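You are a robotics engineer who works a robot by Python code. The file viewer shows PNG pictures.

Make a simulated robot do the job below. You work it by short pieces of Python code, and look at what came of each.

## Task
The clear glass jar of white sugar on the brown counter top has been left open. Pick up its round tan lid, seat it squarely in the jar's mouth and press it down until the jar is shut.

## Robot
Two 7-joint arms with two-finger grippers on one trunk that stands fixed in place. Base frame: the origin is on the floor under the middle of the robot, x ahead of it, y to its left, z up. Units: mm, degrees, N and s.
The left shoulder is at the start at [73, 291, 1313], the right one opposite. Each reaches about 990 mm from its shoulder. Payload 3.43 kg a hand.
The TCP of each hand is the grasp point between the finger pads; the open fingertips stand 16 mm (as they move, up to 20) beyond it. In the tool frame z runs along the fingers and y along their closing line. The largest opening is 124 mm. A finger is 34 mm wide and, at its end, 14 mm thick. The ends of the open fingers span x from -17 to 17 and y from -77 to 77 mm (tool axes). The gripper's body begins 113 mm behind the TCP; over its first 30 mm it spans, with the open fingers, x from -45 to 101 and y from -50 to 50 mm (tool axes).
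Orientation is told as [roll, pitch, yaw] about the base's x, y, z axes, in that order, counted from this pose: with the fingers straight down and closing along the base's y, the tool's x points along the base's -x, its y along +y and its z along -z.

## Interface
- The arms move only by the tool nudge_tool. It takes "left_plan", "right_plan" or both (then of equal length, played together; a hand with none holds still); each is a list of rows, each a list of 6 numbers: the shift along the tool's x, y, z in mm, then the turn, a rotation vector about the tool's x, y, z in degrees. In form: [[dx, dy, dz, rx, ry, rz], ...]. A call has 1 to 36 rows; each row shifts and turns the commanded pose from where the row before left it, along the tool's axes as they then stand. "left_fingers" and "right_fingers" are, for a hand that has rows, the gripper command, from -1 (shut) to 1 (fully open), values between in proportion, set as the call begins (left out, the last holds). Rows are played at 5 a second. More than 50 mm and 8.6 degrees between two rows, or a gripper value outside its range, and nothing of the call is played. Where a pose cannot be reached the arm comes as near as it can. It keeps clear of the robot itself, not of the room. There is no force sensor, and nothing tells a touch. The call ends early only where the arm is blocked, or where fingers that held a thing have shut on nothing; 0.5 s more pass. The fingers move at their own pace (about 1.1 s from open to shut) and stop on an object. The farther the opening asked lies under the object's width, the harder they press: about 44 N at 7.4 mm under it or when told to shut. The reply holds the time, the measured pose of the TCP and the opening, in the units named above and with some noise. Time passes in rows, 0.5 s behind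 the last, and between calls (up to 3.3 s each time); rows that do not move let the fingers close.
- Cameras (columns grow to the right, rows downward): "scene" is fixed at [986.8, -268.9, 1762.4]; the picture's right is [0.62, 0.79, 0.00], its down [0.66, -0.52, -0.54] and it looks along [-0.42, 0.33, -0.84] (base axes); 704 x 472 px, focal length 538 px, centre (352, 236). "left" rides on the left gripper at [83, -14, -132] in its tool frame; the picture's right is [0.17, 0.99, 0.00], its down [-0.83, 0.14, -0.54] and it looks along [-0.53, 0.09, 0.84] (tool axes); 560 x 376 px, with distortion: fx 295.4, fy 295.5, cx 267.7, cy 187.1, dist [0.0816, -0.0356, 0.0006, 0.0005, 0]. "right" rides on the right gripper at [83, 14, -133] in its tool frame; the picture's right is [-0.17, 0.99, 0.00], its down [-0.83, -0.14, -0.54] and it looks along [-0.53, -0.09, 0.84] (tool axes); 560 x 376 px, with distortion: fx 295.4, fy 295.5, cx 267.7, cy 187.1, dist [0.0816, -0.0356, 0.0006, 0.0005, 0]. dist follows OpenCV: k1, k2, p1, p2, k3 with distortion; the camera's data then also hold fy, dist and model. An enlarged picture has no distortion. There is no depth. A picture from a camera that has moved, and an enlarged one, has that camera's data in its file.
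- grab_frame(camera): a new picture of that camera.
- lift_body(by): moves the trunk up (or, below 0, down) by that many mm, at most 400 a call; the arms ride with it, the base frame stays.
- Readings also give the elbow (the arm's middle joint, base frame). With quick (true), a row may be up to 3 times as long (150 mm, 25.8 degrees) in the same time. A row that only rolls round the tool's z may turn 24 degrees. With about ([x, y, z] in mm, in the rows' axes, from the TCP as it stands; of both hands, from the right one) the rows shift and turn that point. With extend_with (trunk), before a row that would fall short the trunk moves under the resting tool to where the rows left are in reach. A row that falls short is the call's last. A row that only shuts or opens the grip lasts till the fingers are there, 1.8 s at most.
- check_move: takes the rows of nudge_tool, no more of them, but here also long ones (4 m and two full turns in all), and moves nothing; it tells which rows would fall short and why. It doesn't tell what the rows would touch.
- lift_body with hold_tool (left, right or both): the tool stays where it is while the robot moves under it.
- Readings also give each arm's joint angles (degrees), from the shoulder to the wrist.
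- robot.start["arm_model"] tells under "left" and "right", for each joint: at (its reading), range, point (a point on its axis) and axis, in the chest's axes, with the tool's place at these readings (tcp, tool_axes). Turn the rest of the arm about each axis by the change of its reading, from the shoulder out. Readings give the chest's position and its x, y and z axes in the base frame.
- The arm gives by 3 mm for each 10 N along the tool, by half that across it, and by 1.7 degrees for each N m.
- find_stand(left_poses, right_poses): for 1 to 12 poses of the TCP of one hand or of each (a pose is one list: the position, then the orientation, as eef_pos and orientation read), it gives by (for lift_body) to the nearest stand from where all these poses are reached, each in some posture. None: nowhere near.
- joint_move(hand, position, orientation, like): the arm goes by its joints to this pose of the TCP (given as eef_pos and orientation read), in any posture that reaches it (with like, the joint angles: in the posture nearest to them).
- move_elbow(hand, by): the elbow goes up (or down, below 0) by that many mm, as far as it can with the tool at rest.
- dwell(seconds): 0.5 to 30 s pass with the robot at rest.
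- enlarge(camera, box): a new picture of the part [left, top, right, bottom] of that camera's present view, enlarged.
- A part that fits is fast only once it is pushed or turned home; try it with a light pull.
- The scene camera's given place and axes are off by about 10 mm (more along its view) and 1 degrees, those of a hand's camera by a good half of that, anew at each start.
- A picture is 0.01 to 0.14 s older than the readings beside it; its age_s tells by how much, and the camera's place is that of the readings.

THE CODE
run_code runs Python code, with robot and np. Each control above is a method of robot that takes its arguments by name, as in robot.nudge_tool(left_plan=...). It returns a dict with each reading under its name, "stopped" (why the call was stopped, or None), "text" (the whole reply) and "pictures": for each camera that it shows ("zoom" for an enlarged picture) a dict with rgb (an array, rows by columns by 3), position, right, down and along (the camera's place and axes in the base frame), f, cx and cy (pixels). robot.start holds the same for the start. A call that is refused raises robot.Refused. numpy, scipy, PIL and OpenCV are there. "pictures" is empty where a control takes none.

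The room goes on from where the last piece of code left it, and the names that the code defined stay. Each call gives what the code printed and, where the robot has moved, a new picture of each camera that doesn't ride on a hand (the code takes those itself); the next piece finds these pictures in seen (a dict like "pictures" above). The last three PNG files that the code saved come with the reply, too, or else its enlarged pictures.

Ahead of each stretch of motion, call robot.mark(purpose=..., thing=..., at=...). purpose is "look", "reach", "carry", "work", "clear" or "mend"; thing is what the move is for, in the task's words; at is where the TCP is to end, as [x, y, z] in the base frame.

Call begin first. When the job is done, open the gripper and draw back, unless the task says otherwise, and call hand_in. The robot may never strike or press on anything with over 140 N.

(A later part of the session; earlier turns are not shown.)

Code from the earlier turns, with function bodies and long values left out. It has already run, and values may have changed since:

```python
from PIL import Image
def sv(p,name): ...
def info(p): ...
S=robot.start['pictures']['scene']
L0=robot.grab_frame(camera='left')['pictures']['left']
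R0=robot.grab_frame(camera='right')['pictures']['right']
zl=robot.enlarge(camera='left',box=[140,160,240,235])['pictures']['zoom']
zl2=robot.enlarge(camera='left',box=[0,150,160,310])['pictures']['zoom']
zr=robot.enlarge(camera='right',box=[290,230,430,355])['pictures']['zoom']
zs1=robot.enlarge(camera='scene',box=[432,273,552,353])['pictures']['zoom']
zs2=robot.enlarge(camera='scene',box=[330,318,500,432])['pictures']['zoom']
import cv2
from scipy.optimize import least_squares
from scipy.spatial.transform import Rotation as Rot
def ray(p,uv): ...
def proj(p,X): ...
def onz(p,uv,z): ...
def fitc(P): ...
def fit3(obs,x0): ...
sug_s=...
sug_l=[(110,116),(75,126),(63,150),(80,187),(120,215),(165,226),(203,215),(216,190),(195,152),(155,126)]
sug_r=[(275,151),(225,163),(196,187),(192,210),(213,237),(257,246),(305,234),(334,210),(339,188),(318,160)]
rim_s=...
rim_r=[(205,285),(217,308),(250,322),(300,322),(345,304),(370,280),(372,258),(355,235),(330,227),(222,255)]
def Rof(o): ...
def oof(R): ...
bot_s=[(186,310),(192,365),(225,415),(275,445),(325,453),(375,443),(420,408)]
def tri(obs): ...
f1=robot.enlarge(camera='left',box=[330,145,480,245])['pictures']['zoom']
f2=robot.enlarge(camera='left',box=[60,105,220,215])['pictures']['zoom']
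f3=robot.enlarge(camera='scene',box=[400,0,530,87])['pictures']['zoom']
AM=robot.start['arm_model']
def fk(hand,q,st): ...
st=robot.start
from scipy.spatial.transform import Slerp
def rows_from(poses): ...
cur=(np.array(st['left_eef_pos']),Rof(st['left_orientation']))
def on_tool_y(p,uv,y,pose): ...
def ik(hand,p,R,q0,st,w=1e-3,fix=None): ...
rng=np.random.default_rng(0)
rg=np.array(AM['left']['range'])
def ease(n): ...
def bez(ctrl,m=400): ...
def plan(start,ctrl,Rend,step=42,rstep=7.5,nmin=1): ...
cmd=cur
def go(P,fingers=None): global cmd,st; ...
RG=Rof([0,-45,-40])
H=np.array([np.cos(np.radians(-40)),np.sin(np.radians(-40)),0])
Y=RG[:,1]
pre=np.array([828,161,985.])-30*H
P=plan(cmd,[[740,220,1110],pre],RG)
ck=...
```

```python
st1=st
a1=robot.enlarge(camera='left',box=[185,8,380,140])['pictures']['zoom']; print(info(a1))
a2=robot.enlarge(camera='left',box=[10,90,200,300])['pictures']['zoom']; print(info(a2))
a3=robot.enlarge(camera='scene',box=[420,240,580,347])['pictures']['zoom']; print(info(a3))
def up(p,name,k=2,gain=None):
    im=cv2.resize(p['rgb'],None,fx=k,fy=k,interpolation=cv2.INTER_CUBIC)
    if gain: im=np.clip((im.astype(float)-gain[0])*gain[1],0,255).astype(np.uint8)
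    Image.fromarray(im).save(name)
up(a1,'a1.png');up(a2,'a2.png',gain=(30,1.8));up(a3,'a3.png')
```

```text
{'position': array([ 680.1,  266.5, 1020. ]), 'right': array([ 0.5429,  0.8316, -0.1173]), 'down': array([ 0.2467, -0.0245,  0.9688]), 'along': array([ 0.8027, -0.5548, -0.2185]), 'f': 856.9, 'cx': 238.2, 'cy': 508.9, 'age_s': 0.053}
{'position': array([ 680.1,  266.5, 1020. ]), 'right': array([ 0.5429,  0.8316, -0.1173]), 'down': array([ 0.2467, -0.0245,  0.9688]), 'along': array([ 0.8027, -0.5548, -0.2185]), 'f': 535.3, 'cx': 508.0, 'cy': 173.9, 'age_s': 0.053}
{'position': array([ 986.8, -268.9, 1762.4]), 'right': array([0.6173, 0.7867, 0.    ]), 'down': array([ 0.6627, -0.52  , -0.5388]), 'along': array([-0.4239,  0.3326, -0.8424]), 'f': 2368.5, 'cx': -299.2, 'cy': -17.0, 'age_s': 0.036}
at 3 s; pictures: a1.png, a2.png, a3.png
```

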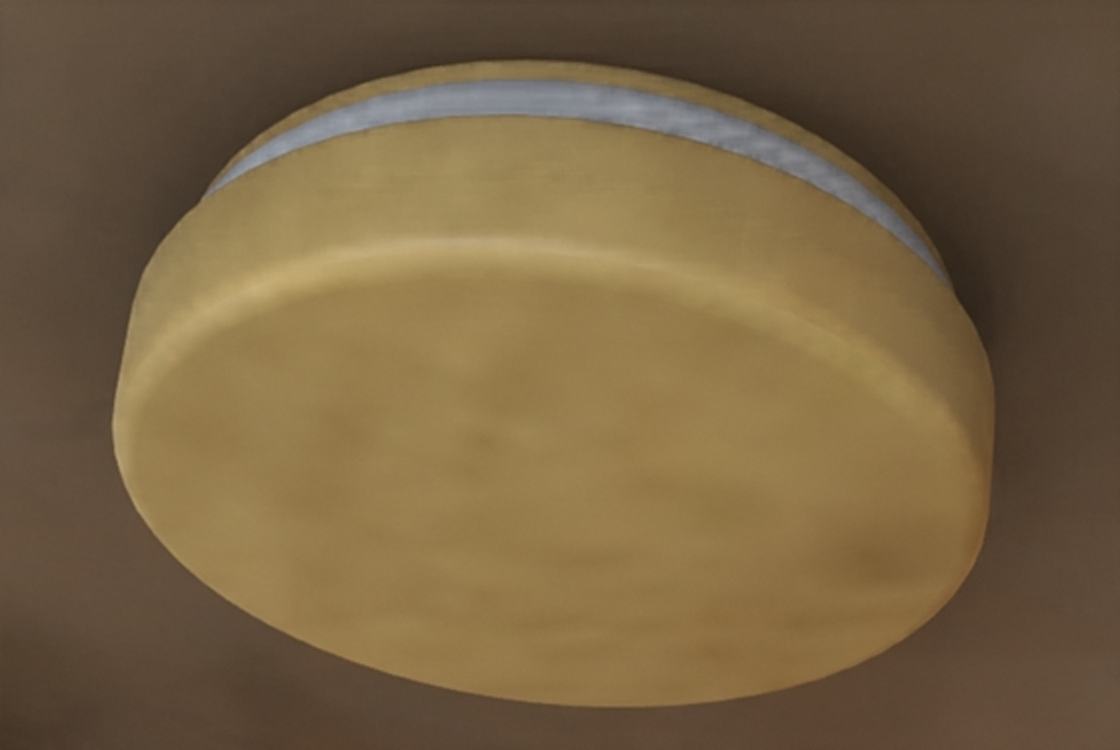

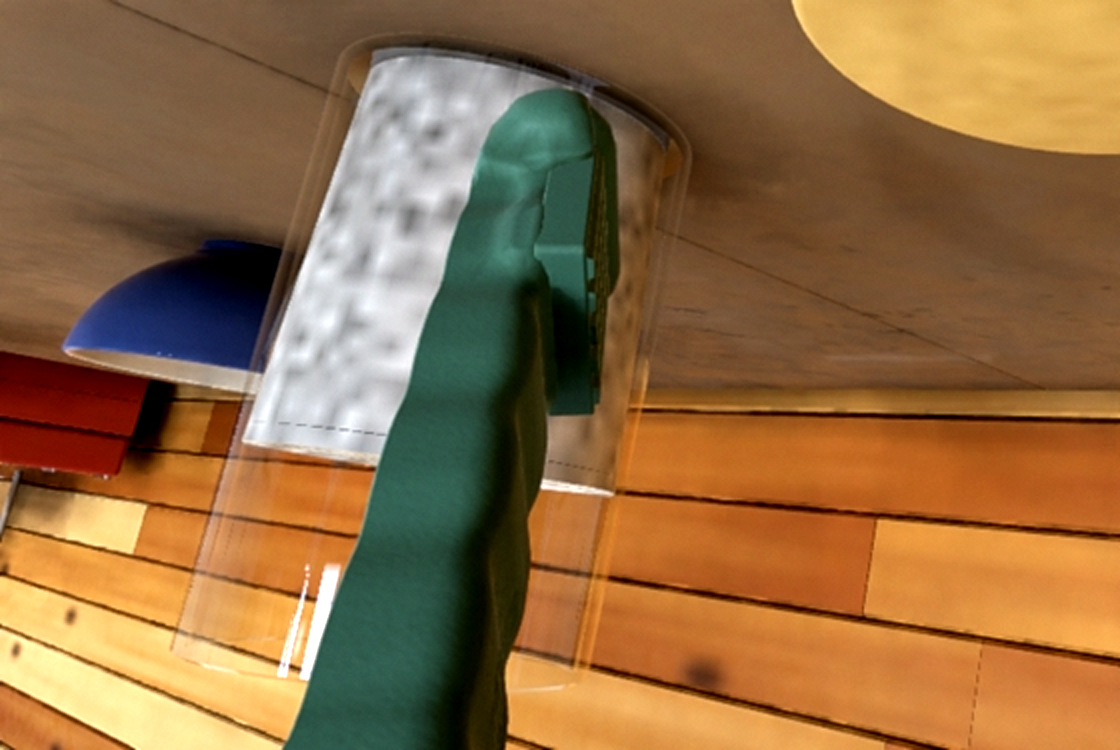

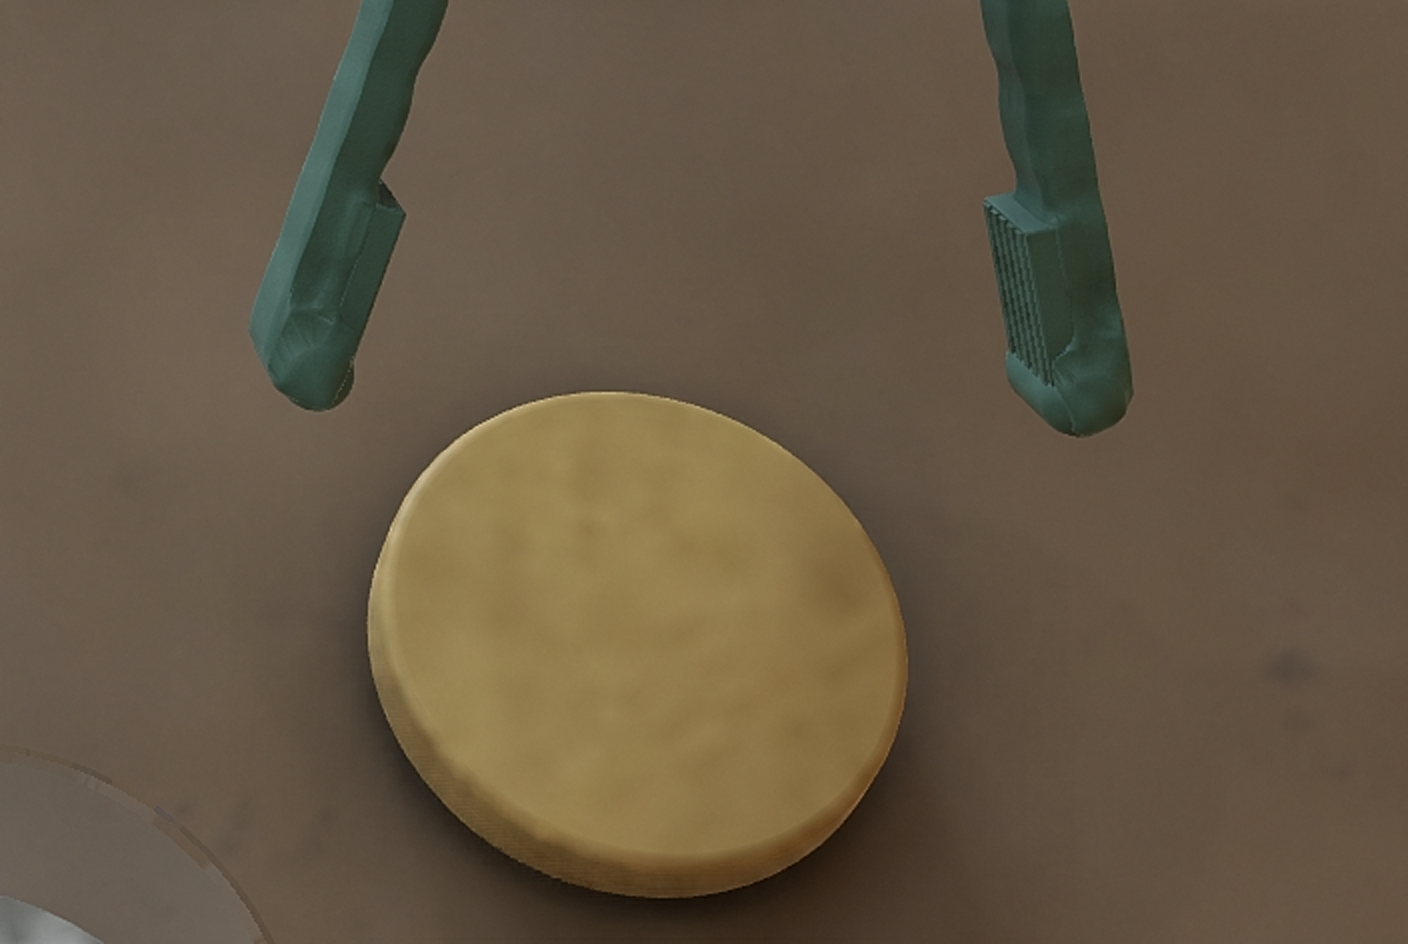

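```python
def lidmask(p,seed):
    im=cv2.GaussianBlur(p['rgb'],(0,0),0.8).astype(float)
    v=im[...,1]-im[...,2]
    m=(v>30).astype(np.uint8)
    n,lab=cv2.connectedComponents(m); m=(lab==lab[seed[1],seed[0]]).astype(np.uint8)
    c=max(cv2.findContours(m,cv2.RETR_EXTERNAL,cv2.CHAIN_APPROX_NONE)[0],key=len)[:,0,:]
    return c.astype(float)+0.5
sil_s=lidmask(zs1,(350,230)); sil_s=sil_s[::len(sil_s)//24]
sil_l0=lidmask(zl,(260,200)); sil_l0=sil_l0[::len(sil_l0)//24]
sil_l1=np.array([(200,203),(160,243),(134,297),(122,365),(113,425),(135,508),(200,578),(300,640),(420,683),(540,704),(640,707),(750,696),(860,662),(940,610),(985,535),(993,450),(990,365),(955,295),(890,232),(800,178),(700,141),(600,120),(510,114),(400,122),(320,141),(250,170)])/2
plug_l1=np.array([(240,155),(300,110),(400,73),(520,59),(620,68),(720,93),(820,138),(900,200)])/2
seal_l1=np.array([(260,148),(330,111),(420,87),(520,79),(620,87),(720,113),(820,160),(900,220)])/2
def adj(p,b):
    M=np.stack([p['right'],p['down'],p['along']],1)
    M2=M@Rot.from_rotvec(b[3:],degrees=True).as_matrix()
    q=dict(p); q['position']=p['position']+M@b[:3]; q['right'],q['down'],q['along']=M2.T
    return q
def sil_res(p,uv,c,R,zt,zb,rf=2.5,Rl=np.eye(3)):
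    C=np.array([c[0],c[1],zt]); o=(p['position']-C)@Rl; d=ray(p,uv)@Rl
    lo=np.full(len(d),20.);hi=np.full(len(d),1500.)
    def sdf(t):
        X=o+d*t[:,None]; r=np.hypot(X[:,0],X[:,1]); h=(zt-zb)/2; zc=X[:,2]+h
        k=np.where(zc>0,rf,0.3)
        a=r-R+k;b=np.abs(zc)-h+k
        return np.minimum(np.maximum(a,b),0)+np.hypot(np.maximum(a,0),np.maximum(b,0))-k
    for _ in range(50):
        m1=lo+(hi-lo)*.45;m2=hi-(hi-lo)*.45; w=sdf(m1)<sdf(m2); hi=np.where(w,m2,hi);lo=np.where(w,lo,m1)
    return sdf(lo)/lo*1000   # mrad
def circ_res(p,uv,c,z,r):
    th=np.linspace(0,2*np.pi,361); X=np.c_[c[0]+r*np.cos(th),c[1]+r*np.sin(th),np.full(361,z)]
    U=proj(p,X); uv=np.array(uv,float)
    A=U[:-1][None];B=U[1:][None];Q=uv[:,None]
    t=np.clip(((Q-A)*(B-A)).sum(-1)/((B-A)**2).sum(-1),0,1); D=Q-(A+t[...,None]*(B-A))
    dd=np.linalg.norm(D,axis=-1); i=dd.argmin(1); k=np.arange(len(uv)); T=(B-A)[0][i]
    return dd[k,i]*np.sign(T[:,0]*D[k,i,1]-T[:,1]*D[k,i,0])/p['f']*1000
def side_res(p,uv,c,r):
    d=ray(p,uv)[:,:2]; d/=np.linalg.norm(d,axis=1,keepdims=True); v=np.array(c[:2])-p['position'][:2]
    return (np.abs(d[:,0]*v[1]-d[:,1]*v[0])-r)/np.linalg.norm(v)*1000
pose0=cur; pose1=(np.array(st1['left_eef_pos']),Rof(st1['left_orientation']))
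pads=[(f1,'L',pose0,(1,1),(261,197)),(f1,'L',pose0,(-1,1),(190,344)),(f2,'L',pose0,(1,-1),(299,186)),(f2,'L',pose0,(-1,-1),(306,342)),
 (f3,'S',pose0,(1,1),(466,68)),(f3,'S',pose0,(-1,1),(530,110)),(f3,'S',pose0,(-1,-1),(224,279)),
 (a3,'S',pose1,(1,1),(493,100)),(a3,'S',pose1,(-1,1),(515,117)),(a3,'S',pose1,(-1,-1),(202.5,107))]
names='lx ly R zt zb jx jy zs rs zr rr px py pz sx sy sz'.split()
x0=np.r_[828,161,51,918,902,842,-43,1005,47.5,1060,51,12.5,60,-17,632,-100,893,np.zeros(18)]
def resid(x,det=False):
    v=dict(zip(names,x)); n=len(names); B={'S':x[n:n+6],'L':x[n+6:n+12],'R':x[n+12:n+18]}
    l=(v['lx'],v['ly']); j=(v['jx'],v['jy']); E={}
    for k,p,b,uv,s in (('ls',zs1,'S',sil_s,.7),('l0',zl,'L',sil_l0,2),('l1',a1,'L',sil_l1,3)):
        E[k]=sil_res(adj(p,B[b]),uv,l,v['R'],v['zt'],v['zb'])/s
    for k,p,b,uv,s in (('ss',zs2,'S',sug_s,1),('sl',zl2,'L',sug_l,2),('sr',zr,'R',sug_r,2),('sa',a2,'L',np.array([(244,441),(614,495)])/2,3)):
        E[k]=circ_res(adj(p,B[b]),uv,j,v['zs'],v['rs'])/s
    E['side']=side_res(adj(a2,B['L']),np.array([(244,441),(370,65),(305,260),(614,493),(664,155)])/2,j,v['rs'])/3
    for k,p,b,uv,s in (('rs',zs2,'S',rim_s,1),('rr',zr,'R',rim_r,3),('ra',a2,'L',np.array([(172,653),(230,670),(530,691),(580,680)])/2,5)):
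        E[k]=circ_res(adj(p,B[b]),uv,j,v['zr'],v['rr'])/s
    E['pads']=np.concatenate([(proj(adj(p,B[b]),po[0]+po[1]@[sg[0]*v['px'],sg[1]*v['py'],v['pz']])[0]-uv)/p['f']*1000/(3 if b=='L' else 1) for p,b,po,sg,uv in pads])
    E['seam']=np.concatenate([(proj(adj(p,B[b]),[v['sx'],v['sy'],v['sz']])[0]-uv)/1.0 for p,b,uv in ((S,'S',(302,320)),(L0,'L',(10,59)),(R0,'R',(307,181)))])
    E['prior']=np.r_[B['S']/[7,7,12,.7,.7,.7],B['L']/[3.5,3.5,5,.4,.4,.4],B['R']/[3.5,3.5,5,.4,.4,.4]]
    if det: return v,B,E
    return np.concatenate(list(E.values()))
s=least_squares(resid,x0,diff_step=None,jac='2-point',x_scale=1.0) if False else None
def solve(fun,x0):
    def J(x): 
        return np.stack([(fun(x+np.eye(len(x))[i]*0.01)-fun(x-np.eye(len(x))[i]*0.01))/0.02 for i in range(len(x))],1)
    return least_squares(fun,x0,jac=J,max_nfev=25)
s=solve(resid,x0)
v,B,E=resid(s.x,True); sd=np.sqrt(np.diag(np.linalg.inv(s.jac.T@s.jac)))
for k,a,b in zip(names,s.x,sd): print(k,round(a,1),'+-',round(b,1))
print({k:b.round(2) for k,b in B.items()}); print({k:round(float(np.sqrt(np.mean(e**2))),2) for k,e in E.items()}); print(E['pads'].round(1))
for nm,uv in (('plug',plug_l1),('seal',seal_l1)):
    print(nm,least_squares(lambda y:circ_res(adj(a1,B['L']),uv,(v['lx'],v['ly']),y[0],y[1]),[893,47]).x)
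print('jar bottom',least_squares(lambda y:circ_res(adj(zs2,B['S']),bot_s,(v['jx'],v['jy']),y[0],y[1]),[893,47]).x)
```

```text
lx 828.4 +- 1.1
ly 161.1 +- 1.0
R 49.4 +- 0.2
zt 926.0 +- 1.2
zb 911.7 +- 1.4
jx 844.6 +- 0.8
jy -41.3 +- 1.3
zs 1011.1 +- 1.0
rs 46.7 +- 0.2
zr 1063.8 +- 1.0
rr 50.2 +- 0.2
px 12.0 +- 0.2
py 55.6 +- 0.3
pz -23.5 +- 1.8
sx 635.5 +- 1.3
sy -99.6 +- 1.6
sz 899.9 +- 2.4
{'S': array([ 7.72,  5.56, 10.6 ,  0.33, -0.31, -0.51]), 'L': array([-4.37,  3.1 ,  0.3 , -0.14,  0.31, -0.41]), 'R': array([-1.18,  0.75, -0.61, -0.12,  0.04,  0.26])}
{'ls': 1.04, 'l0': 0.21, 'l1': 0.2, 'ss': 1.08, 'sl': 0.44, 'sr': 0.51, 'sa': 0.36, 'side': 3.28, 'rs': 0.69, 'rr': 0.74, 'ra': 0.38, 'pads': 0.51, 'seam': 0.8, 'prior': 0.68}
[ 0.2  0.2 -0.6  0.1 -0.2 -0.3 -0.1 -0.5 -0.3  0.4 -0.2  0.9 -0.2 -0.4
  1.1 -0.3  0.3 -0.2  1.1 -0.7]
plug [901.78665595  44.73598989]
seal [904.47732037  45.33472697]
jar bottom [902.31229344  49.80714999]
at 3 s; pictures: none, as the robot has not moved
```

```python
print(E['side'].round(1),E['ls'].round(1))
def resid2(x,det=False):
    v,B,E=resid(x,True); E['side']=E['side'][[0,3]]
    if det: return v,B,E
    return np.concatenate(list(E.values()))
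s=solve(resid2,s.x)
v,B,E=resid2(s.x,True); sd=np.sqrt(np.diag(np.linalg.inv(s.jac.T@s.jac)))
for k,a,b in zip(names,s.x,sd): print(k,round(a,1),'+-',round(b,1))
print({k:b.round(2) for k,b in B.items()}); print({k:round(float(np.sqrt(np.mean(e**2))),2) for k,e in E.items()}); print(E['pads'].round(1))
for nm,uv in (('plug',plug_l1),('seal',seal_l1)):
    print(nm,least_squares(lambda y:circ_res(adj(a1,B['L']),uv,(v['lx'],v['ly']),y[0],y[1]),[893,47]).x)
print('jar bottom',least_squares(lambda y:circ_res(adj(zs2,B['S']),bot_s,(v['jx'],v['jy']),y[0],y[1]),[893,47]).x)
def intool(p,pose):
    q=dict(p); q['position']=pose[1].T@(p['position']-pose[0])
    for k in ('right','down','along'): q[k]=pose[1].T@p[k]
    return q
F1=intool(adj(f1,B['L']),pose0);F3=intool(adj(f3,B['S']),pose0);A3=intool(adj(a3,B['S']),pose1)
print('ridge ends',tri([(F3,(524,190)),(A3,(526,193))]),tri([(F3,(463,147)),(A3,(506,177))]))
# visual hull of the +y fingertip
g=np.stack(np.meshgrid(np.arange(-25,25,.5),np.arange(50,85,.5),np.arange(-10,25,.5),indexing='ij'),-1).reshape(-1,3)
ok=np.ones(len(g),bool)
for p in (F1,F3,A3):
    im=p['rgb'].astype(int); m=(im[...,1]-im[...,0]>4)
    u=proj(p,g).astype(int); ins=(u[:,0]>=0)&(u[:,0]<m.shape[1])&(u[:,1]>=0)&(u[:,1]<m.shape[0]); u[~ins]=0
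    ok&=ins&m[u[:,1],u[:,0]]
G=g[ok]; print(G.min(0),G.max(0)); low=(G[:,0]+G[:,2])*.7071; print(low.max(),G[low.argmax()])
```

```text
[-0.2 -4.5 -2.3  0.2 -5.3] [-0.5 -0.6 -0.2 -0.1  0.2  0.6  0.5  0.2  1.3 -0.3 -2.4 -2.8 -2.  -0.3
  0.1  0.8  1.4  0.6  0.2  0.  -0.5 -0.6 -0.7 -0.9]
lx 828.6 +- 1.1
ly 161.0 +- 1.1
R 49.4 +- 0.2
zt 926.0 +- 1.2
zb 911.9 +- 1.4
jx 844.3 +- 0.9
jy -41.0 +- 1.3
zs 1010.9 +- 1.0
rs 47.0 +- 0.2
zr 1063.5 +- 1.0
rr 50.2 +- 0.2
px 12.0 +- 0.2
py 55.5 +- 0.3
pz -23.3 +- 1.8
sx 635.5 +- 1.3
sy -99.4 +- 1.7
sz 899.2 +- 2.4
{'S': array([ 7.77,  3.41, 10.82,  0.18, -0.31, -0.5 ]), 'L': array([-4.33,  2.9 ,  1.03, -0.19,  0.29, -0.36]), 'R': array([-1.34,  0.09, -1.18, -0.12,  0.06,  0.25])}
{'ls': 1.04, 'l0': 0.2, 'l1': 0.2, 'ss': 0.99, 'sl': 0.32, 'sr': 0.41, 'sa': 0.37, 'side': 0.65, 'rs': 0.68, 'rr': 0.74, 'ra': 0.44, 'pads': 0.46, 'seam': 0.7, 'prior': 0.65}
[ 0.4  0.2 -0.4  0.1 -0.3 -0.1 -0.2 -0.3 -0.3  0.3 -0.3  0.9 -0.1 -0.3
  0.9 -0.2 -0.  -0.1  1.2 -0.5]
plug [901.91959533  44.58918475]
seal [904.59042953  45.1781596 ]
jar bottom [900.68238135  49.88842111]
ridge ends (array([-11.5,  62.7,   4.9]), [np.float64(0.3), np.float64(0.3)]) (array([12.8, 63.2,  5.8]), [np.float64(0.8), np.float64(0.8)])
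[-21.5  54.5 -10. ] [20. 83. 21.]
24.0414 [13. 74. 21.]
at 3 s; pictures: none, as the robot has not moved
```

```python
lidc=np.array([v['lx'],v['ly'],932.])
gp=lidc-4*H
robot.mark(purpose='reach',thing='round tan lid',at=gp.round(0).tolist())
go(plan(cmd,[gp],RG,step=18))
st2=st
L2=robot.grab_frame(camera='left')['pictures']['left']; 
b1=robot.enlarge(camera='left',box=[110,50,430,265])['pictures']['zoom']; up(b1,'b1.png')
b3=robot.enlarge(camera='scene',box=[430,265,560,352])['pictures']['zoom']; up(b3,'b3.png')
```

```text
time: 4.4
left_eef_pos: [824.9, 163.9, 932.8]
left_orientation: [-0.1, -44.9, -39.7]
left_grip_width: 124.1
left_joint angles: [115.0, 25.3, -121.5, 66.1, -14.9, 5.1, 101.2]
left_elbow: [430.5, 432.9, 1290.2]
right_eef_pos: [410.9, -138.8, 1253.0]
right_orientation: [0.0, -0.1, 0.0]
right_grip_width: 124.0
right_joint angles: [169.1, 23.1, -106.1, 119.4, -69.9, 44.9, -172.4]
right_elbow: [300.2, -414.0, 1598.2]
left joints allow a turn about the tool's z of: [290.0, -170.0]
trunk travel left (down, up): [-467.0, 123.0]
chest position: [55.4, -0.4, 1321.7]
chest axes: [[0.8984, 0.0, -0.4392], [0.0, 1.0, -0.0001], [0.4392, 0.0001, 0.8984]]
stopped None cmd [825.5 163.6 932. ] [  0. -45. -40.]
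at 4 s; pictures: scene, b1.png, b3.png
```

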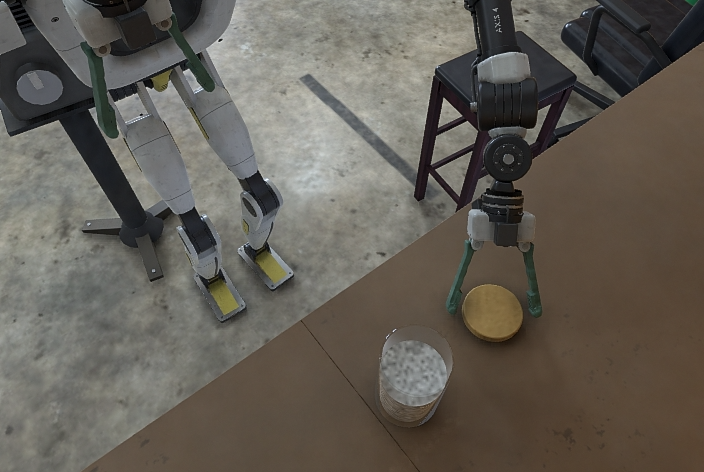

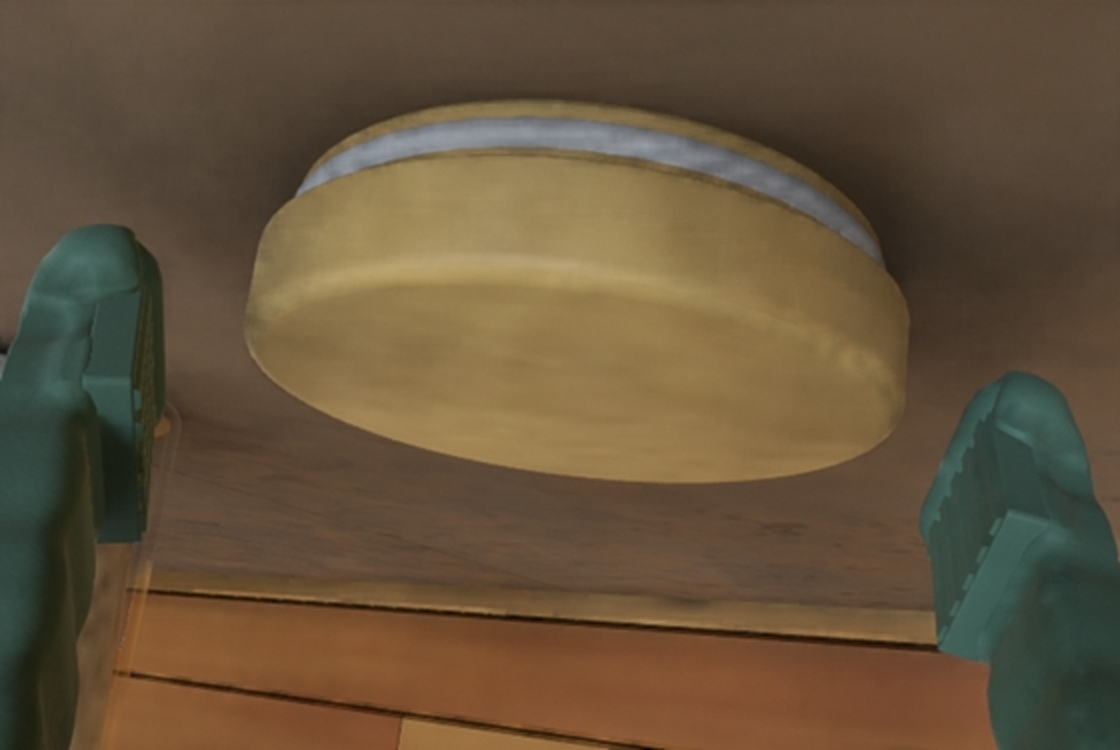

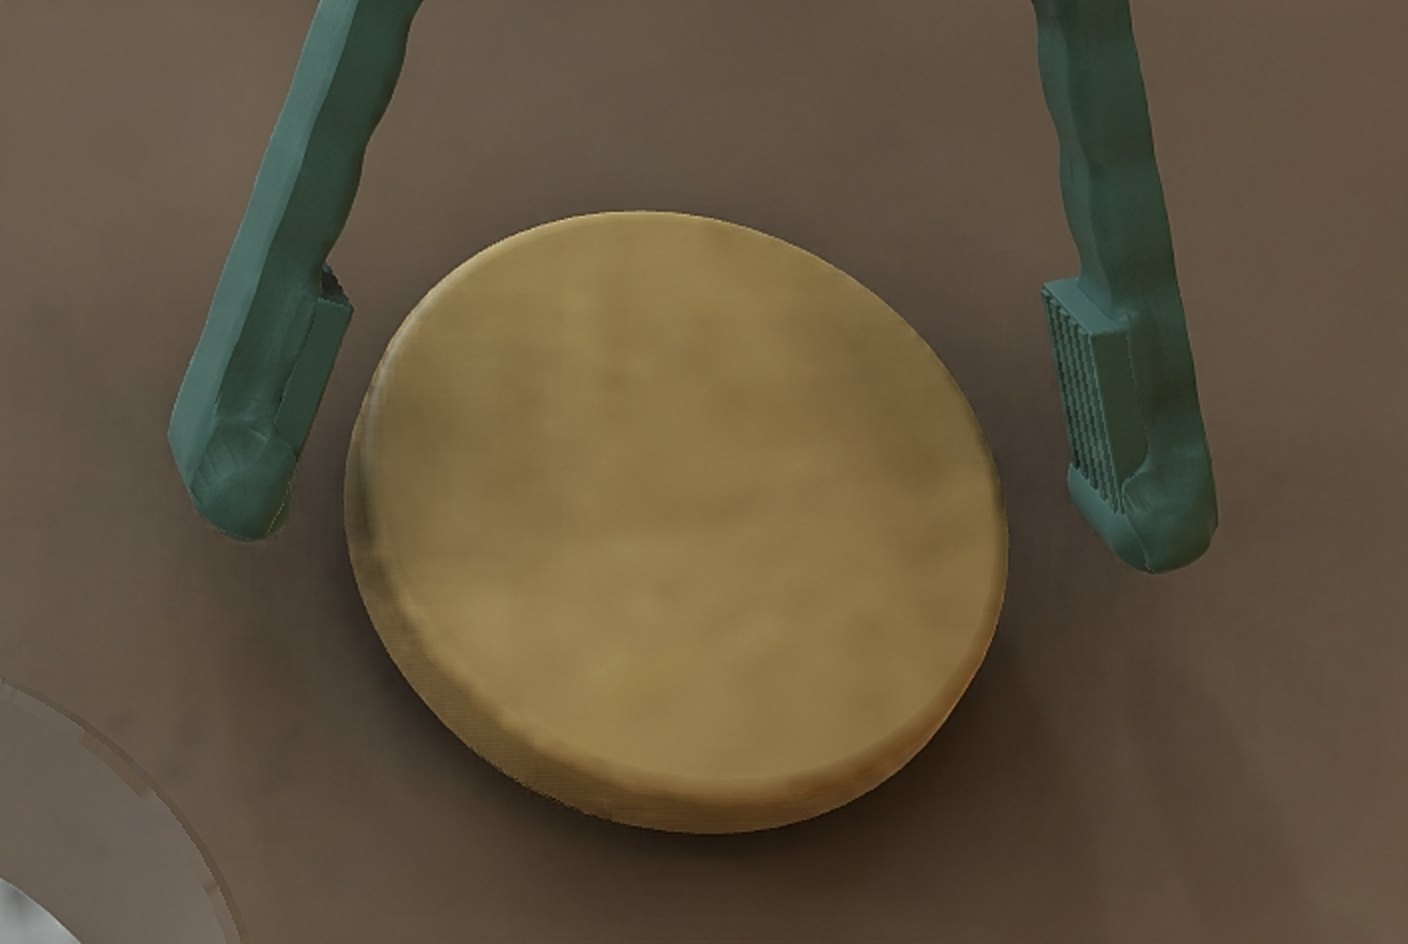

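```python
pose2=(np.array(st2['left_eef_pos']),Rof(st2['left_orientation']))
sil_l2=np.array([(296,197),(268,222),(254,265),(246,320),(262,370),(320,411),(400,444),(500,468),(600,481),(700,483),(800,472),(870,449),(903,410),(908,360),(905,300),(860,248),(780,200),(700,173),(600,153),(500,148),(420,153),(350,172)])/2
pads+=[(b3,'S',pose2,(1,1),(521.5,144)),(b3,'S',pose2,(-1,1),(548,167)),(b3,'S',pose2,(-1,-1),(176.5,154))]
def resid3(x,det=False):
    v,B,E=resid2(x,True); E['l2']=sil_res(adj(b1,B['L']),sil_l2,(v['lx'],v['ly']),v['R'],v['zt'],v['zb'])/5
    if det: return v,B,E
    return np.concatenate(list(E.values()))
print((resid3(s.x,True)[2]['l2']*5*.15).round(1))
s=solve(resid3,s.x)
v,B,E=resid3(s.x,True)
print({k:round(float(a),1) for k,a in v.items()})
print({k:b.round(2) for k,b in B.items()}); print({k:round(float(np.sqrt(np.mean(e**2))),2) for k,e in E.items()})
```

```text
[-0.6 -0.7 -0.8 -1.2 -0.4  0.   0.4  0.5  0.5  0.3  0.2  0.4  0.5  0.7
  0.5  0.4  0.9  1.   1.1  0.8  0.6 -0.2]
{'lx': 827.8, 'ly': 162.0, 'R': 49.3, 'zt': 927.0, 'zb': 912.4, 'jx': 843.6, 'jy': -40.0, 'zs': 1011.3, 'rs': 46.9, 'zr': 1063.8, 'rr': 50.2, 'px': 12.0, 'py': 55.6, 'pz': -24.6, 'sx': 634.8, 'sy': -98.3, 'sz': 899.8}
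{'S': array([ 7.7 ,  3.85, 11.4 ,  0.29, -0.28, -0.51]), 'L': array([-4.86,  3.74, -0.47, -0.11,  0.47, -0.29]), 'R': array([-0.92, -0.09, -1.39, -0.11,  0.11,  0.24])}
{'ls': 1.06, 'l0': 0.21, 'l1': 0.27, 'ss': 1.0, 'sl': 0.35, 'sr': 0.41, 'sa': 0.45, 'side': 0.7, 'rs': 0.69, 'rr': 0.74, 'ra': 0.43, 'pads': 0.41, 'seam': 0.73, 'prior': 0.71, 'l2': 0.55}
at 4 s; pictures: none, as the robot has not moved
```

```python
robot.mark(purpose='reach',thing='round tan lid',at=cmd[0].round(0).tolist())
go([cmd,cmd],fingers=-1)
st3=st
c1=robot.enlarge(camera='left',box=[110,50,430,265])['pictures']['zoom']; up(c1,'c1.png')
c3=robot.enlarge(camera='scene',box=[430,265,560,352])['pictures']['zoom']; up(c3,'c3.png')
```

```text
time: 5.7
left_eef_pos: [825.0, 164.0, 933.0]
left_orientation: [-0.1, -44.9, -39.7]
left_grip_width: 99.7
left_joint angles: [115.0, 25.3, -121.4, 66.1, -14.9, 5.1, 101.1]
left_elbow: [430.5, 432.9, 1290.2]
right_eef_pos: [410.9, -138.9, 1252.9]
right_orientation: [0.0, -0.1, 0.0]
right_grip_width: 124.0
right_joint angles: [169.1, 23.1, -106.1, 119.4, -69.9, 44.9, -172.4]
right_elbow: [300.2, -414.0, 1598.2]
left joints allow a turn about the tool's z of: [290.0, -170.0]
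trunk travel left (down, up): [-467.0, 123.0]
chest position: [55.4, -0.5, 1321.7]
chest axes: [[0.8984, 0.0, -0.4392], [0.0, 1.0, 0.0], [0.4392, 0.0, 0.8984]]
stopped None cmd [825.5 163.6 932. ] [  0. -45. -40.]
at 6 s; pictures: scene, c1.png, c3.png
```

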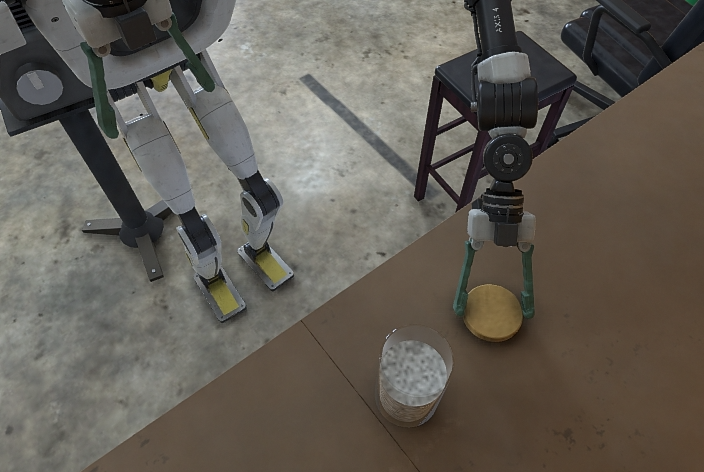

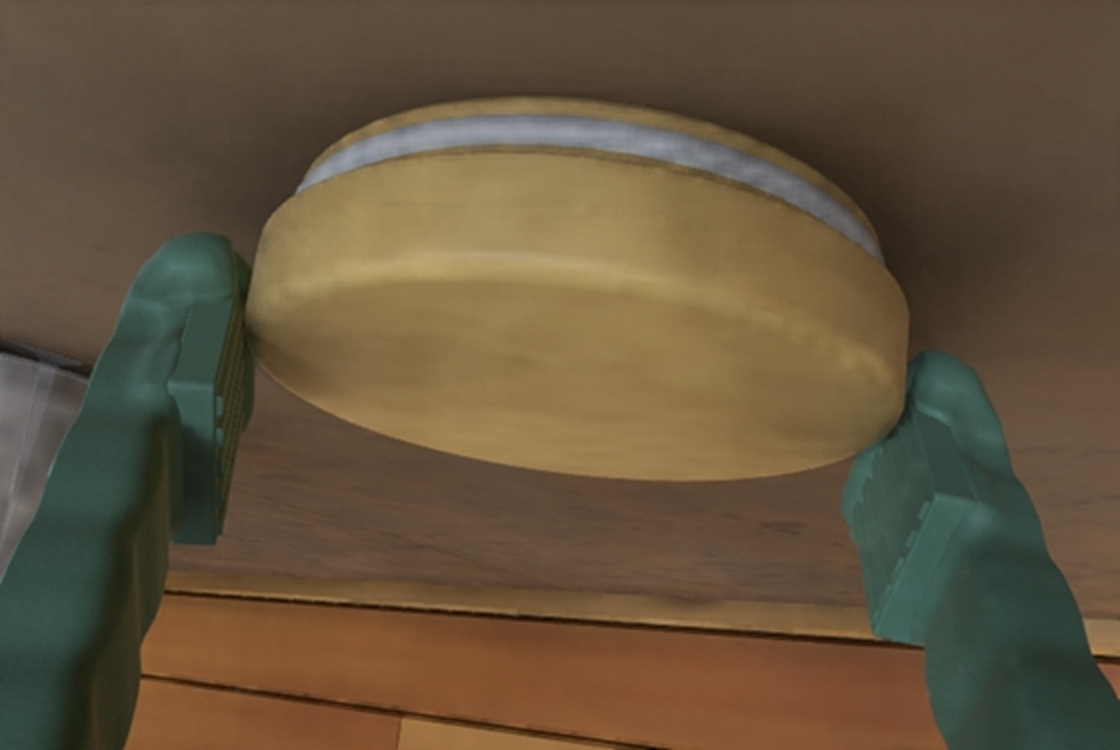

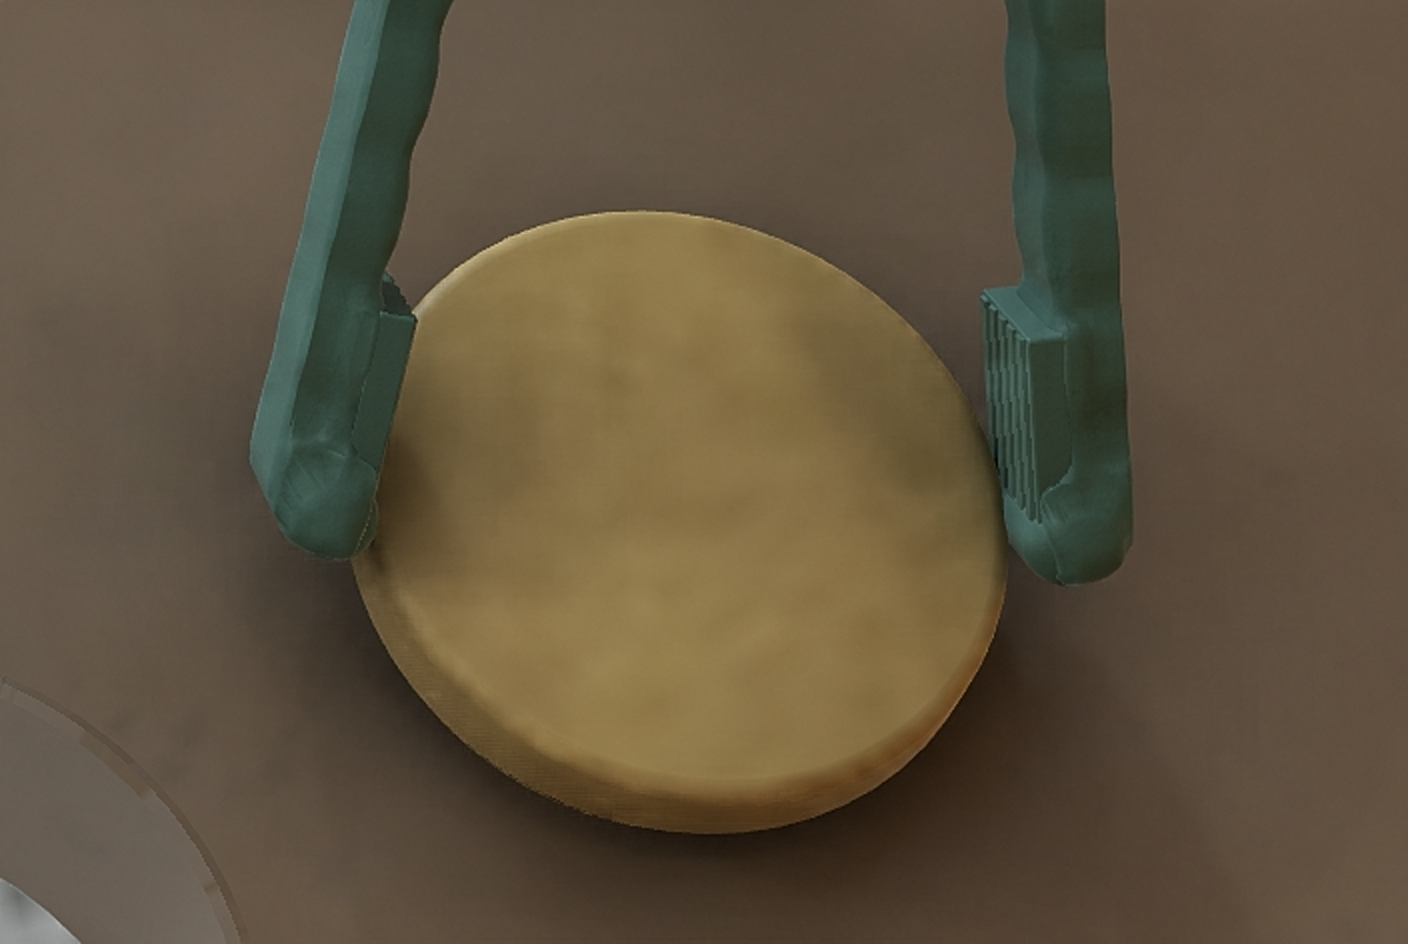

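```python
pose3=(np.array(st3['left_eef_pos']),Rof(st3['left_orientation']))
off=np.array([v['lx'],v['ly'],v['zb']])-pose3[0]; print(off)
seat=np.array([v['jx'],v['jy'],v['zr']])-off; print(seat)
hov=seat+[0,0,22]
P=plan(cmd,[[825,166,1110],[826,150,1165],[hov[0],hov[1]+15,1150],hov],RG,step=32)
for p,_ in P: print(p.round(0), round(np.hypot(p[0]-v['jx'],p[1]-v['jy'])))
ck=robot.check_move(left_plan=rows_from(P+[(seat+6*H-[0,0,18],RG)]))['text']; print(ck)
clear=all(p[2]>1104 for p,_ in P if np.hypot(p[0]-v['jx'],p[1]-v['jy'])<135)
if 'every row' in ck and clear:
    robot.mark(purpose='carry',thing='round tan lid',at=seat.round(0).tolist())
    go(P); st4=st
    d1=robot.enlarge(camera='left',box=[110,50,430,265])['pictures']['zoom']
    d2=robot.enlarge(camera='left',box=[110,0,430,215])['pictures']['zoom']; up(d2,'d2.png')
    d3=robot.enlarge(camera='scene',box=[335,300,505,414])['pictures']['zoom']; up(d3,'d3.png')
    d4=robot.enlarge(camera='right',box=[300,270,430,357])['pictures']['zoom']; up(d4,'d4.png')
```

```text
[  2.76104699  -1.99186899 -20.63947997]
[ 840.85365268  -38.04508376 1084.47102931]
[825. 164. 932.] 204
[825. 164. 936.] 204
[825. 164. 947.] 205
[825. 164. 967.] 205
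[825. 163. 994.] 204
[ 826.  161. 1024.] 202
[ 826.  156. 1055.] 196
[ 827.  146. 1084.] 186
[ 828.  129. 1109.] 169
[ 830.  104. 1127.] 145
[ 832.   75. 1137.] 115
[ 835.   44. 1139.] 85
[ 837.   14. 1136.] 54
[ 839.  -12. 1128.] 28
[ 840.  -29. 1118.] 12
[ 841.  -36. 1110.] 5
[ 841.  -38. 1106.] 3
every row is in reach
time: 9.3
left_eef_pos: [841.9, -38.6, 1107.3]
left_orientation: [-0.1, -44.9, -39.7]
left_grip_width: 99.7
left_joint angles: [129.0, 3.2, -116.4, 56.7, -31.3, 8.1, 117.0]
left_elbow: [451.5, 282.2, 1385.1]
right_eef_pos: [411.0, -138.8, 1253.0]
right_orientation: [0.0, -0.1, 0.0]
right_grip_width: 124.0
right_joint angles: [169.4, 23.1, -106.0, 119.3, -70.0, 45.1, -172.5]
right_elbow: [298.7, -413.9, 1599.3]
left joints allow a turn about the tool's z of: [310.0, -160.0]
trunk travel left (down, up): [-467.0, 123.0]
chest position: [54.7, -0.4, 1319.9]
chest axes: [[0.8974, -0.0001, -0.4411], [0.0, 1.0, -0.0001], [0.4411, 0.0, 0.8974]]
stopped None cmd [ 840.9  -38.  1106.5] [  0. -45. -40.]
at 9 s; pictures: scene, d2.png, d3.png, d4.png
```

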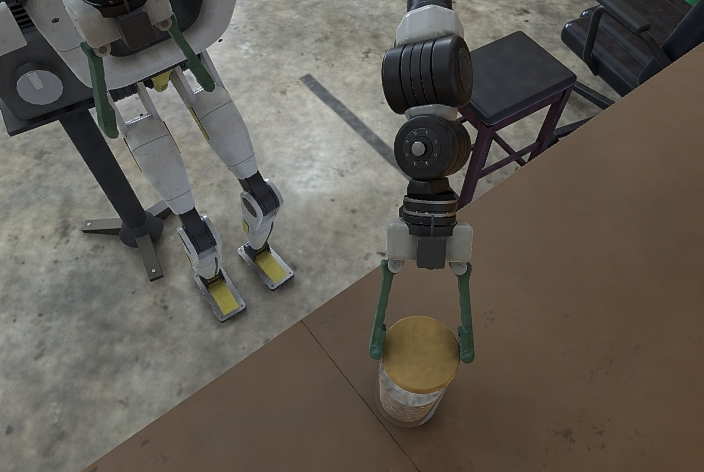

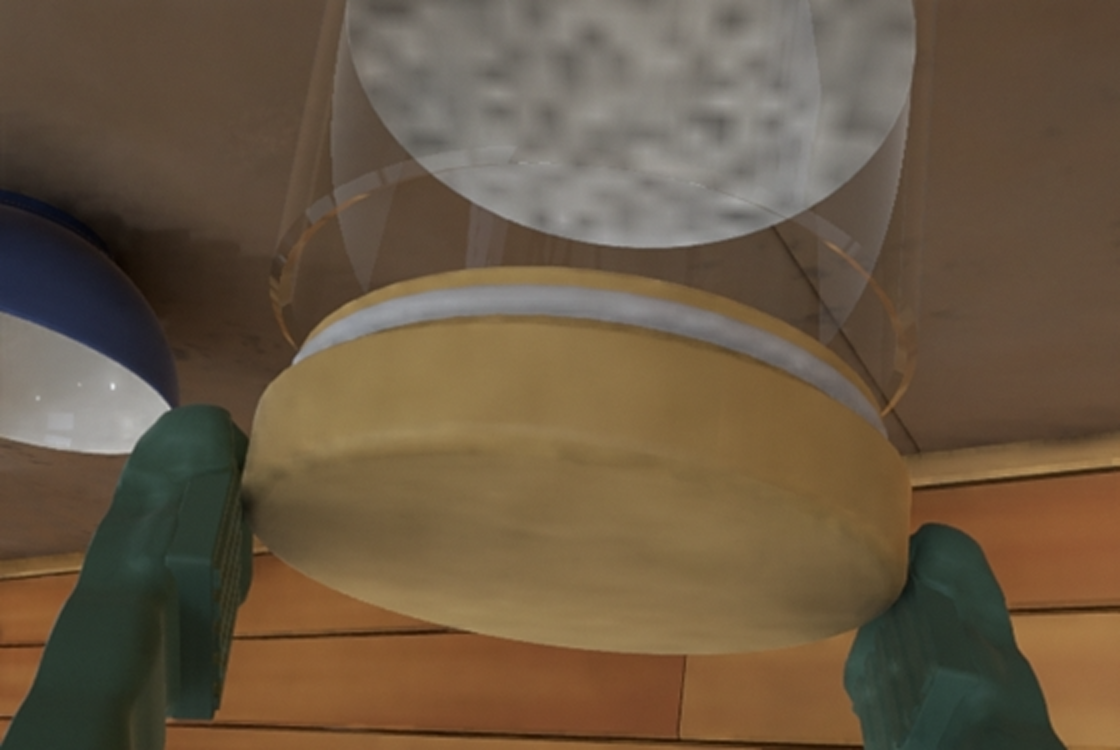

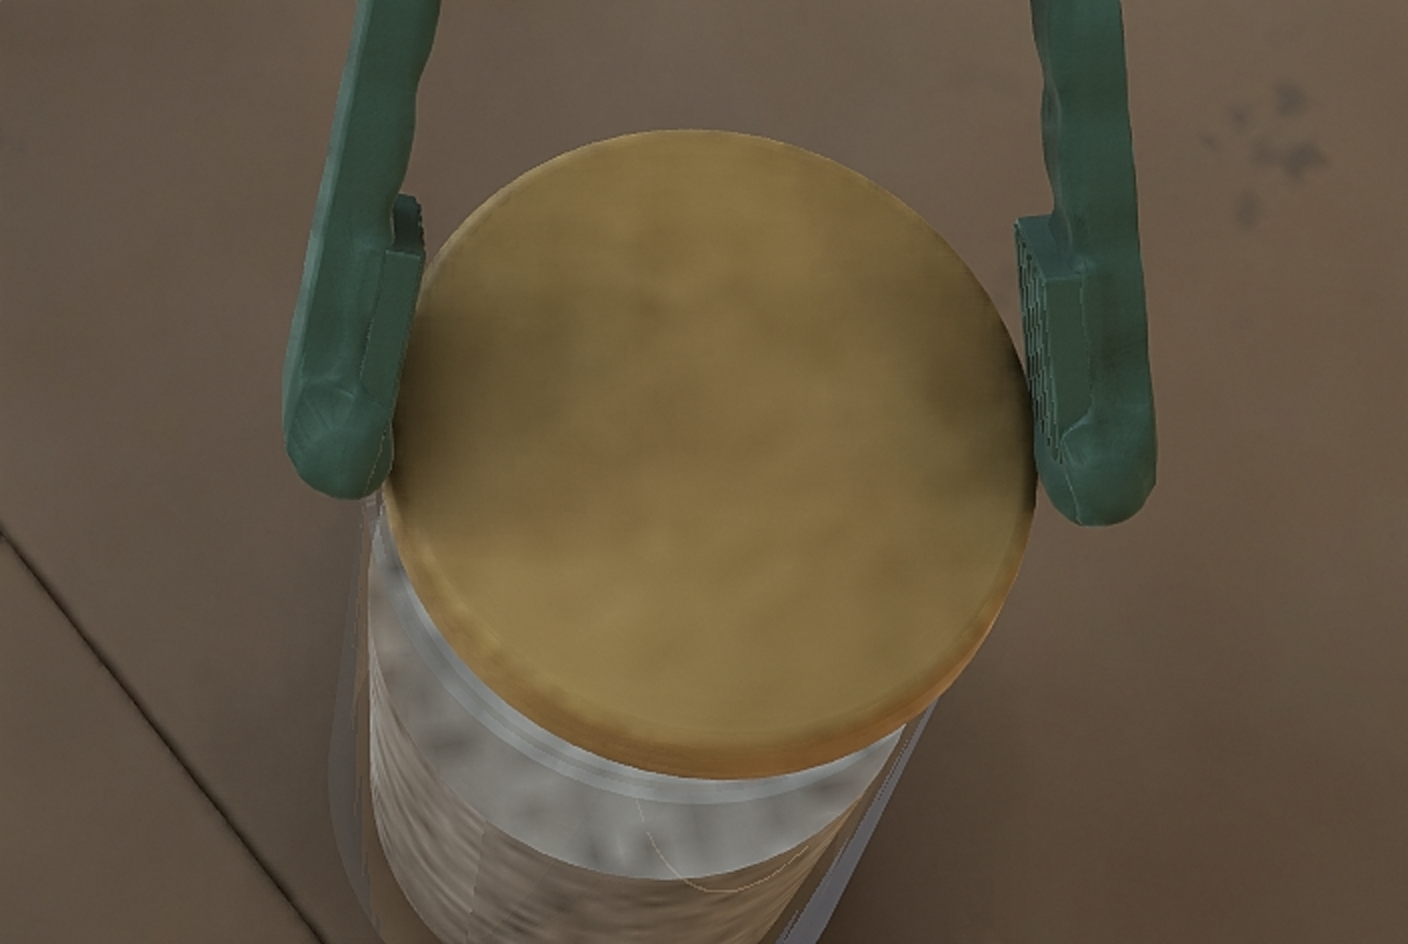

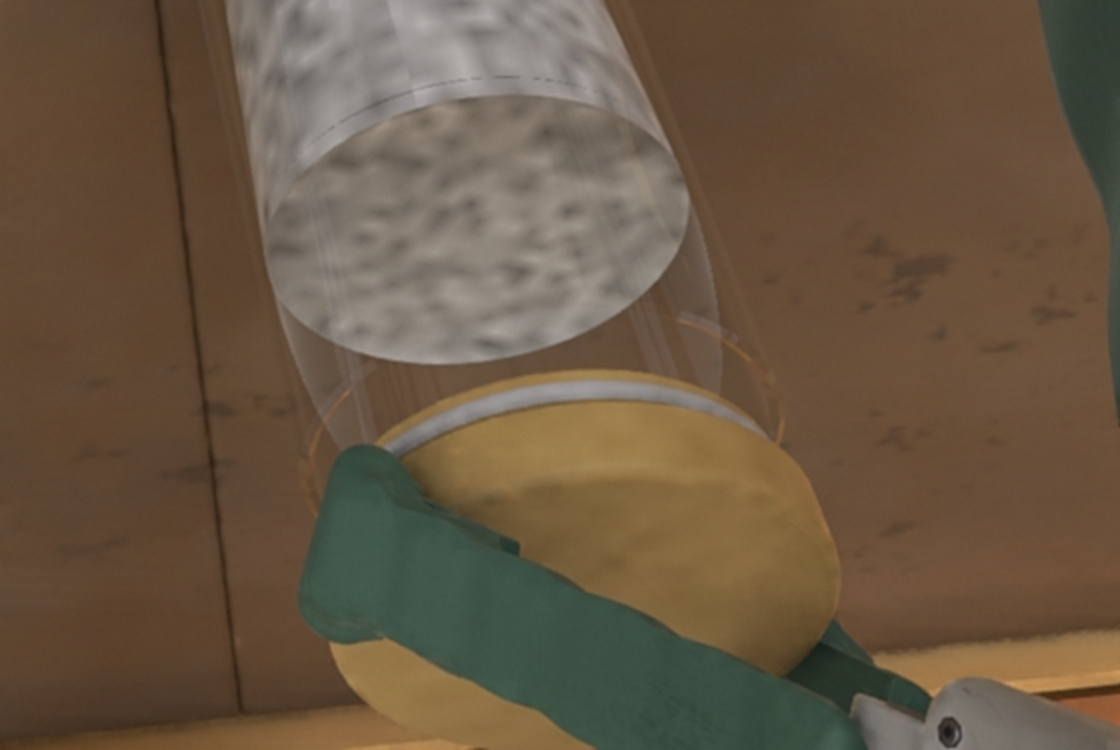

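```python
h=lambda a:np.array(a,float)/2
rim_o=h([(271,287),(280,245),(307,209),(345,185),(400,163),(460,150),(515,146),(810,212),(858,246),(912,318),(918,350),(912,382)])
rim_i=h([(292,258),(310,228),(365,196),(525,162),(700,185),(830,246),(875,286),(895,330)])
sug2=h([(348,30),(365,95),(420,163),(500,215),(580,240),(650,247),(730,238),(800,213),(870,160),(908,95),(916,40)])
lid2=h([(293,366),(266,392),(251,440),(245,490),(262,541),(320,584),(400,616),(500,640),(600,652),(700,654),(800,643),(860,626),(903,585),(910,530),(908,465),(860,415),(780,369),(700,342),(600,321),(500,316),(420,321),(350,340)])
lid3=h([(430,265),(480,204),(560,154),(680,129),(780,143),(880,187),(960,257),(1010,335),(1030,540),(1000,625),(945,690),(880,740),(800,771),(720,779),(630,768),(540,730),(460,658),(410,575)])
lid4=h([(400,457),(450,432),(520,410),(600,400),(680,406),(750,428),(795,462),(825,530),(839,575),(830,620),(795,668),(335,660),(370,705),(430,738)])
rim4=h([(300,465),(308,505),(315,425),(680,310),(735,330),(775,378),(786,420)])
sug4=h([(267,245),(285,195),(340,143),(420,107),(510,95),(600,108),(665,148),(690,205),(665,275),(600,324),(520,353),(440,363),(350,347),(285,305)])
D2,D3,D4=adj(d2,B['L']),adj(d3,B['S']),adj(d4,B['R'])
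def tilt(a): return Rot.from_rotvec(H*a[0]+Y*a[1],degrees=True).as_matrix()
th=v['zt']-v['zb']
def lidfit(obs,x0,tl=True):
    f=lambda y:np.concatenate([sil_res(p,uv,y[:2],v['R'],y[2],y[2]-th,Rl=tilt(y[3:5]))/sg for p,uv,sg in obs]+[y[3:5]/(10 if tl else .01)])
    r=solve(f,np.r_[x0,0,0]); return r.x.round(2),np.std(r.fun).round(2)
print('expected lid',np.array(st4['left_eef_pos'])+off+[0,0,th])
print('lid all',lidfit([(D2,lid2,4),(D3,lid3,.7),(D4,lid4,1.2)],[844,-40,1100]))
print('lid S+R',lidfit([(D3,lid3,.7),(D4,lid4,1.2)],[844,-40,1100],False))
print('lid L',lidfit([(D2,lid2,4)],[844,-40,1100],False))
def rimfit(obs,x0,r=None):
    f=lambda y:np.concatenate([circ_res(p,uv,y[:2],y[2],y[3])/sg for p,uv,sg in obs]+([[(y[3]-r)/.01]] if r else []))
    q=solve(f,np.array(x0,float)); return q.x.round(2),np.std(q.fun).round(2)
ZS2=adj(zs2,B['S'])
print('rim all',rimfit([(D2,rim_o,4),(ZS2,rim_s,.7),(D4,rim4,2)],[844,-40,1064,50]))
print('rim L',rimfit([(D2,rim_o,4)],[844,-40,1064,50],v['rr']))
print('rim inner L',rimfit([(D2,rim_i,4)],[844,-40,1064,47],47.3))
print('sugar all',rimfit([(D2,sug2,4),(ZS2,sug_s,.7),(D4,sug4,1.2)],[844,-40,1011,47]))
print('sugar L',rimfit([(D2,sug2,4)],[844,-40,1011,47],v['rs']))
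Image.fromarray(cv2.resize(np.dstack([c1['rgb'][...,0],d1['rgb'][...,0],d1['rgb'][...,0]]),None,fx=2,fy=2)).save('cmp.png')
```

```text
expected lid [ 844.66104699  -40.59186899 1101.30061272]
lid all (array([ 8.45740e+02, -4.12700e+01,  1.09918e+03,  4.40000e-01,
       -6.70000e-01]), np.float64(1.55))
lid S+R (array([ 846.59,  -40.55, 1099.02,    0.  ,    0.  ]), np.float64(0.77))
lid L (array([ 842.79,  -41.56, 1099.94,   -0.  ,   -0.  ]), np.float64(0.46))
rim all (array([ 842.8 ,  -41.19, 1064.15,   50.19]), np.float64(1.57))
rim L (array([ 842.45,  -42.78, 1063.75,   50.23]), np.float64(0.26))
rim inner L (array([ 840.8 ,  -41.97, 1065.04,   47.3 ]), np.float64(0.28))
sugar all (array([ 843.44,  -40.36, 1011.66,   46.83]), np.float64(1.55))
sugar L (array([ 840.82,  -41.45, 1012.16,   46.95]), np.float64(0.19))
at 9 s; pictures: cmp.png
```

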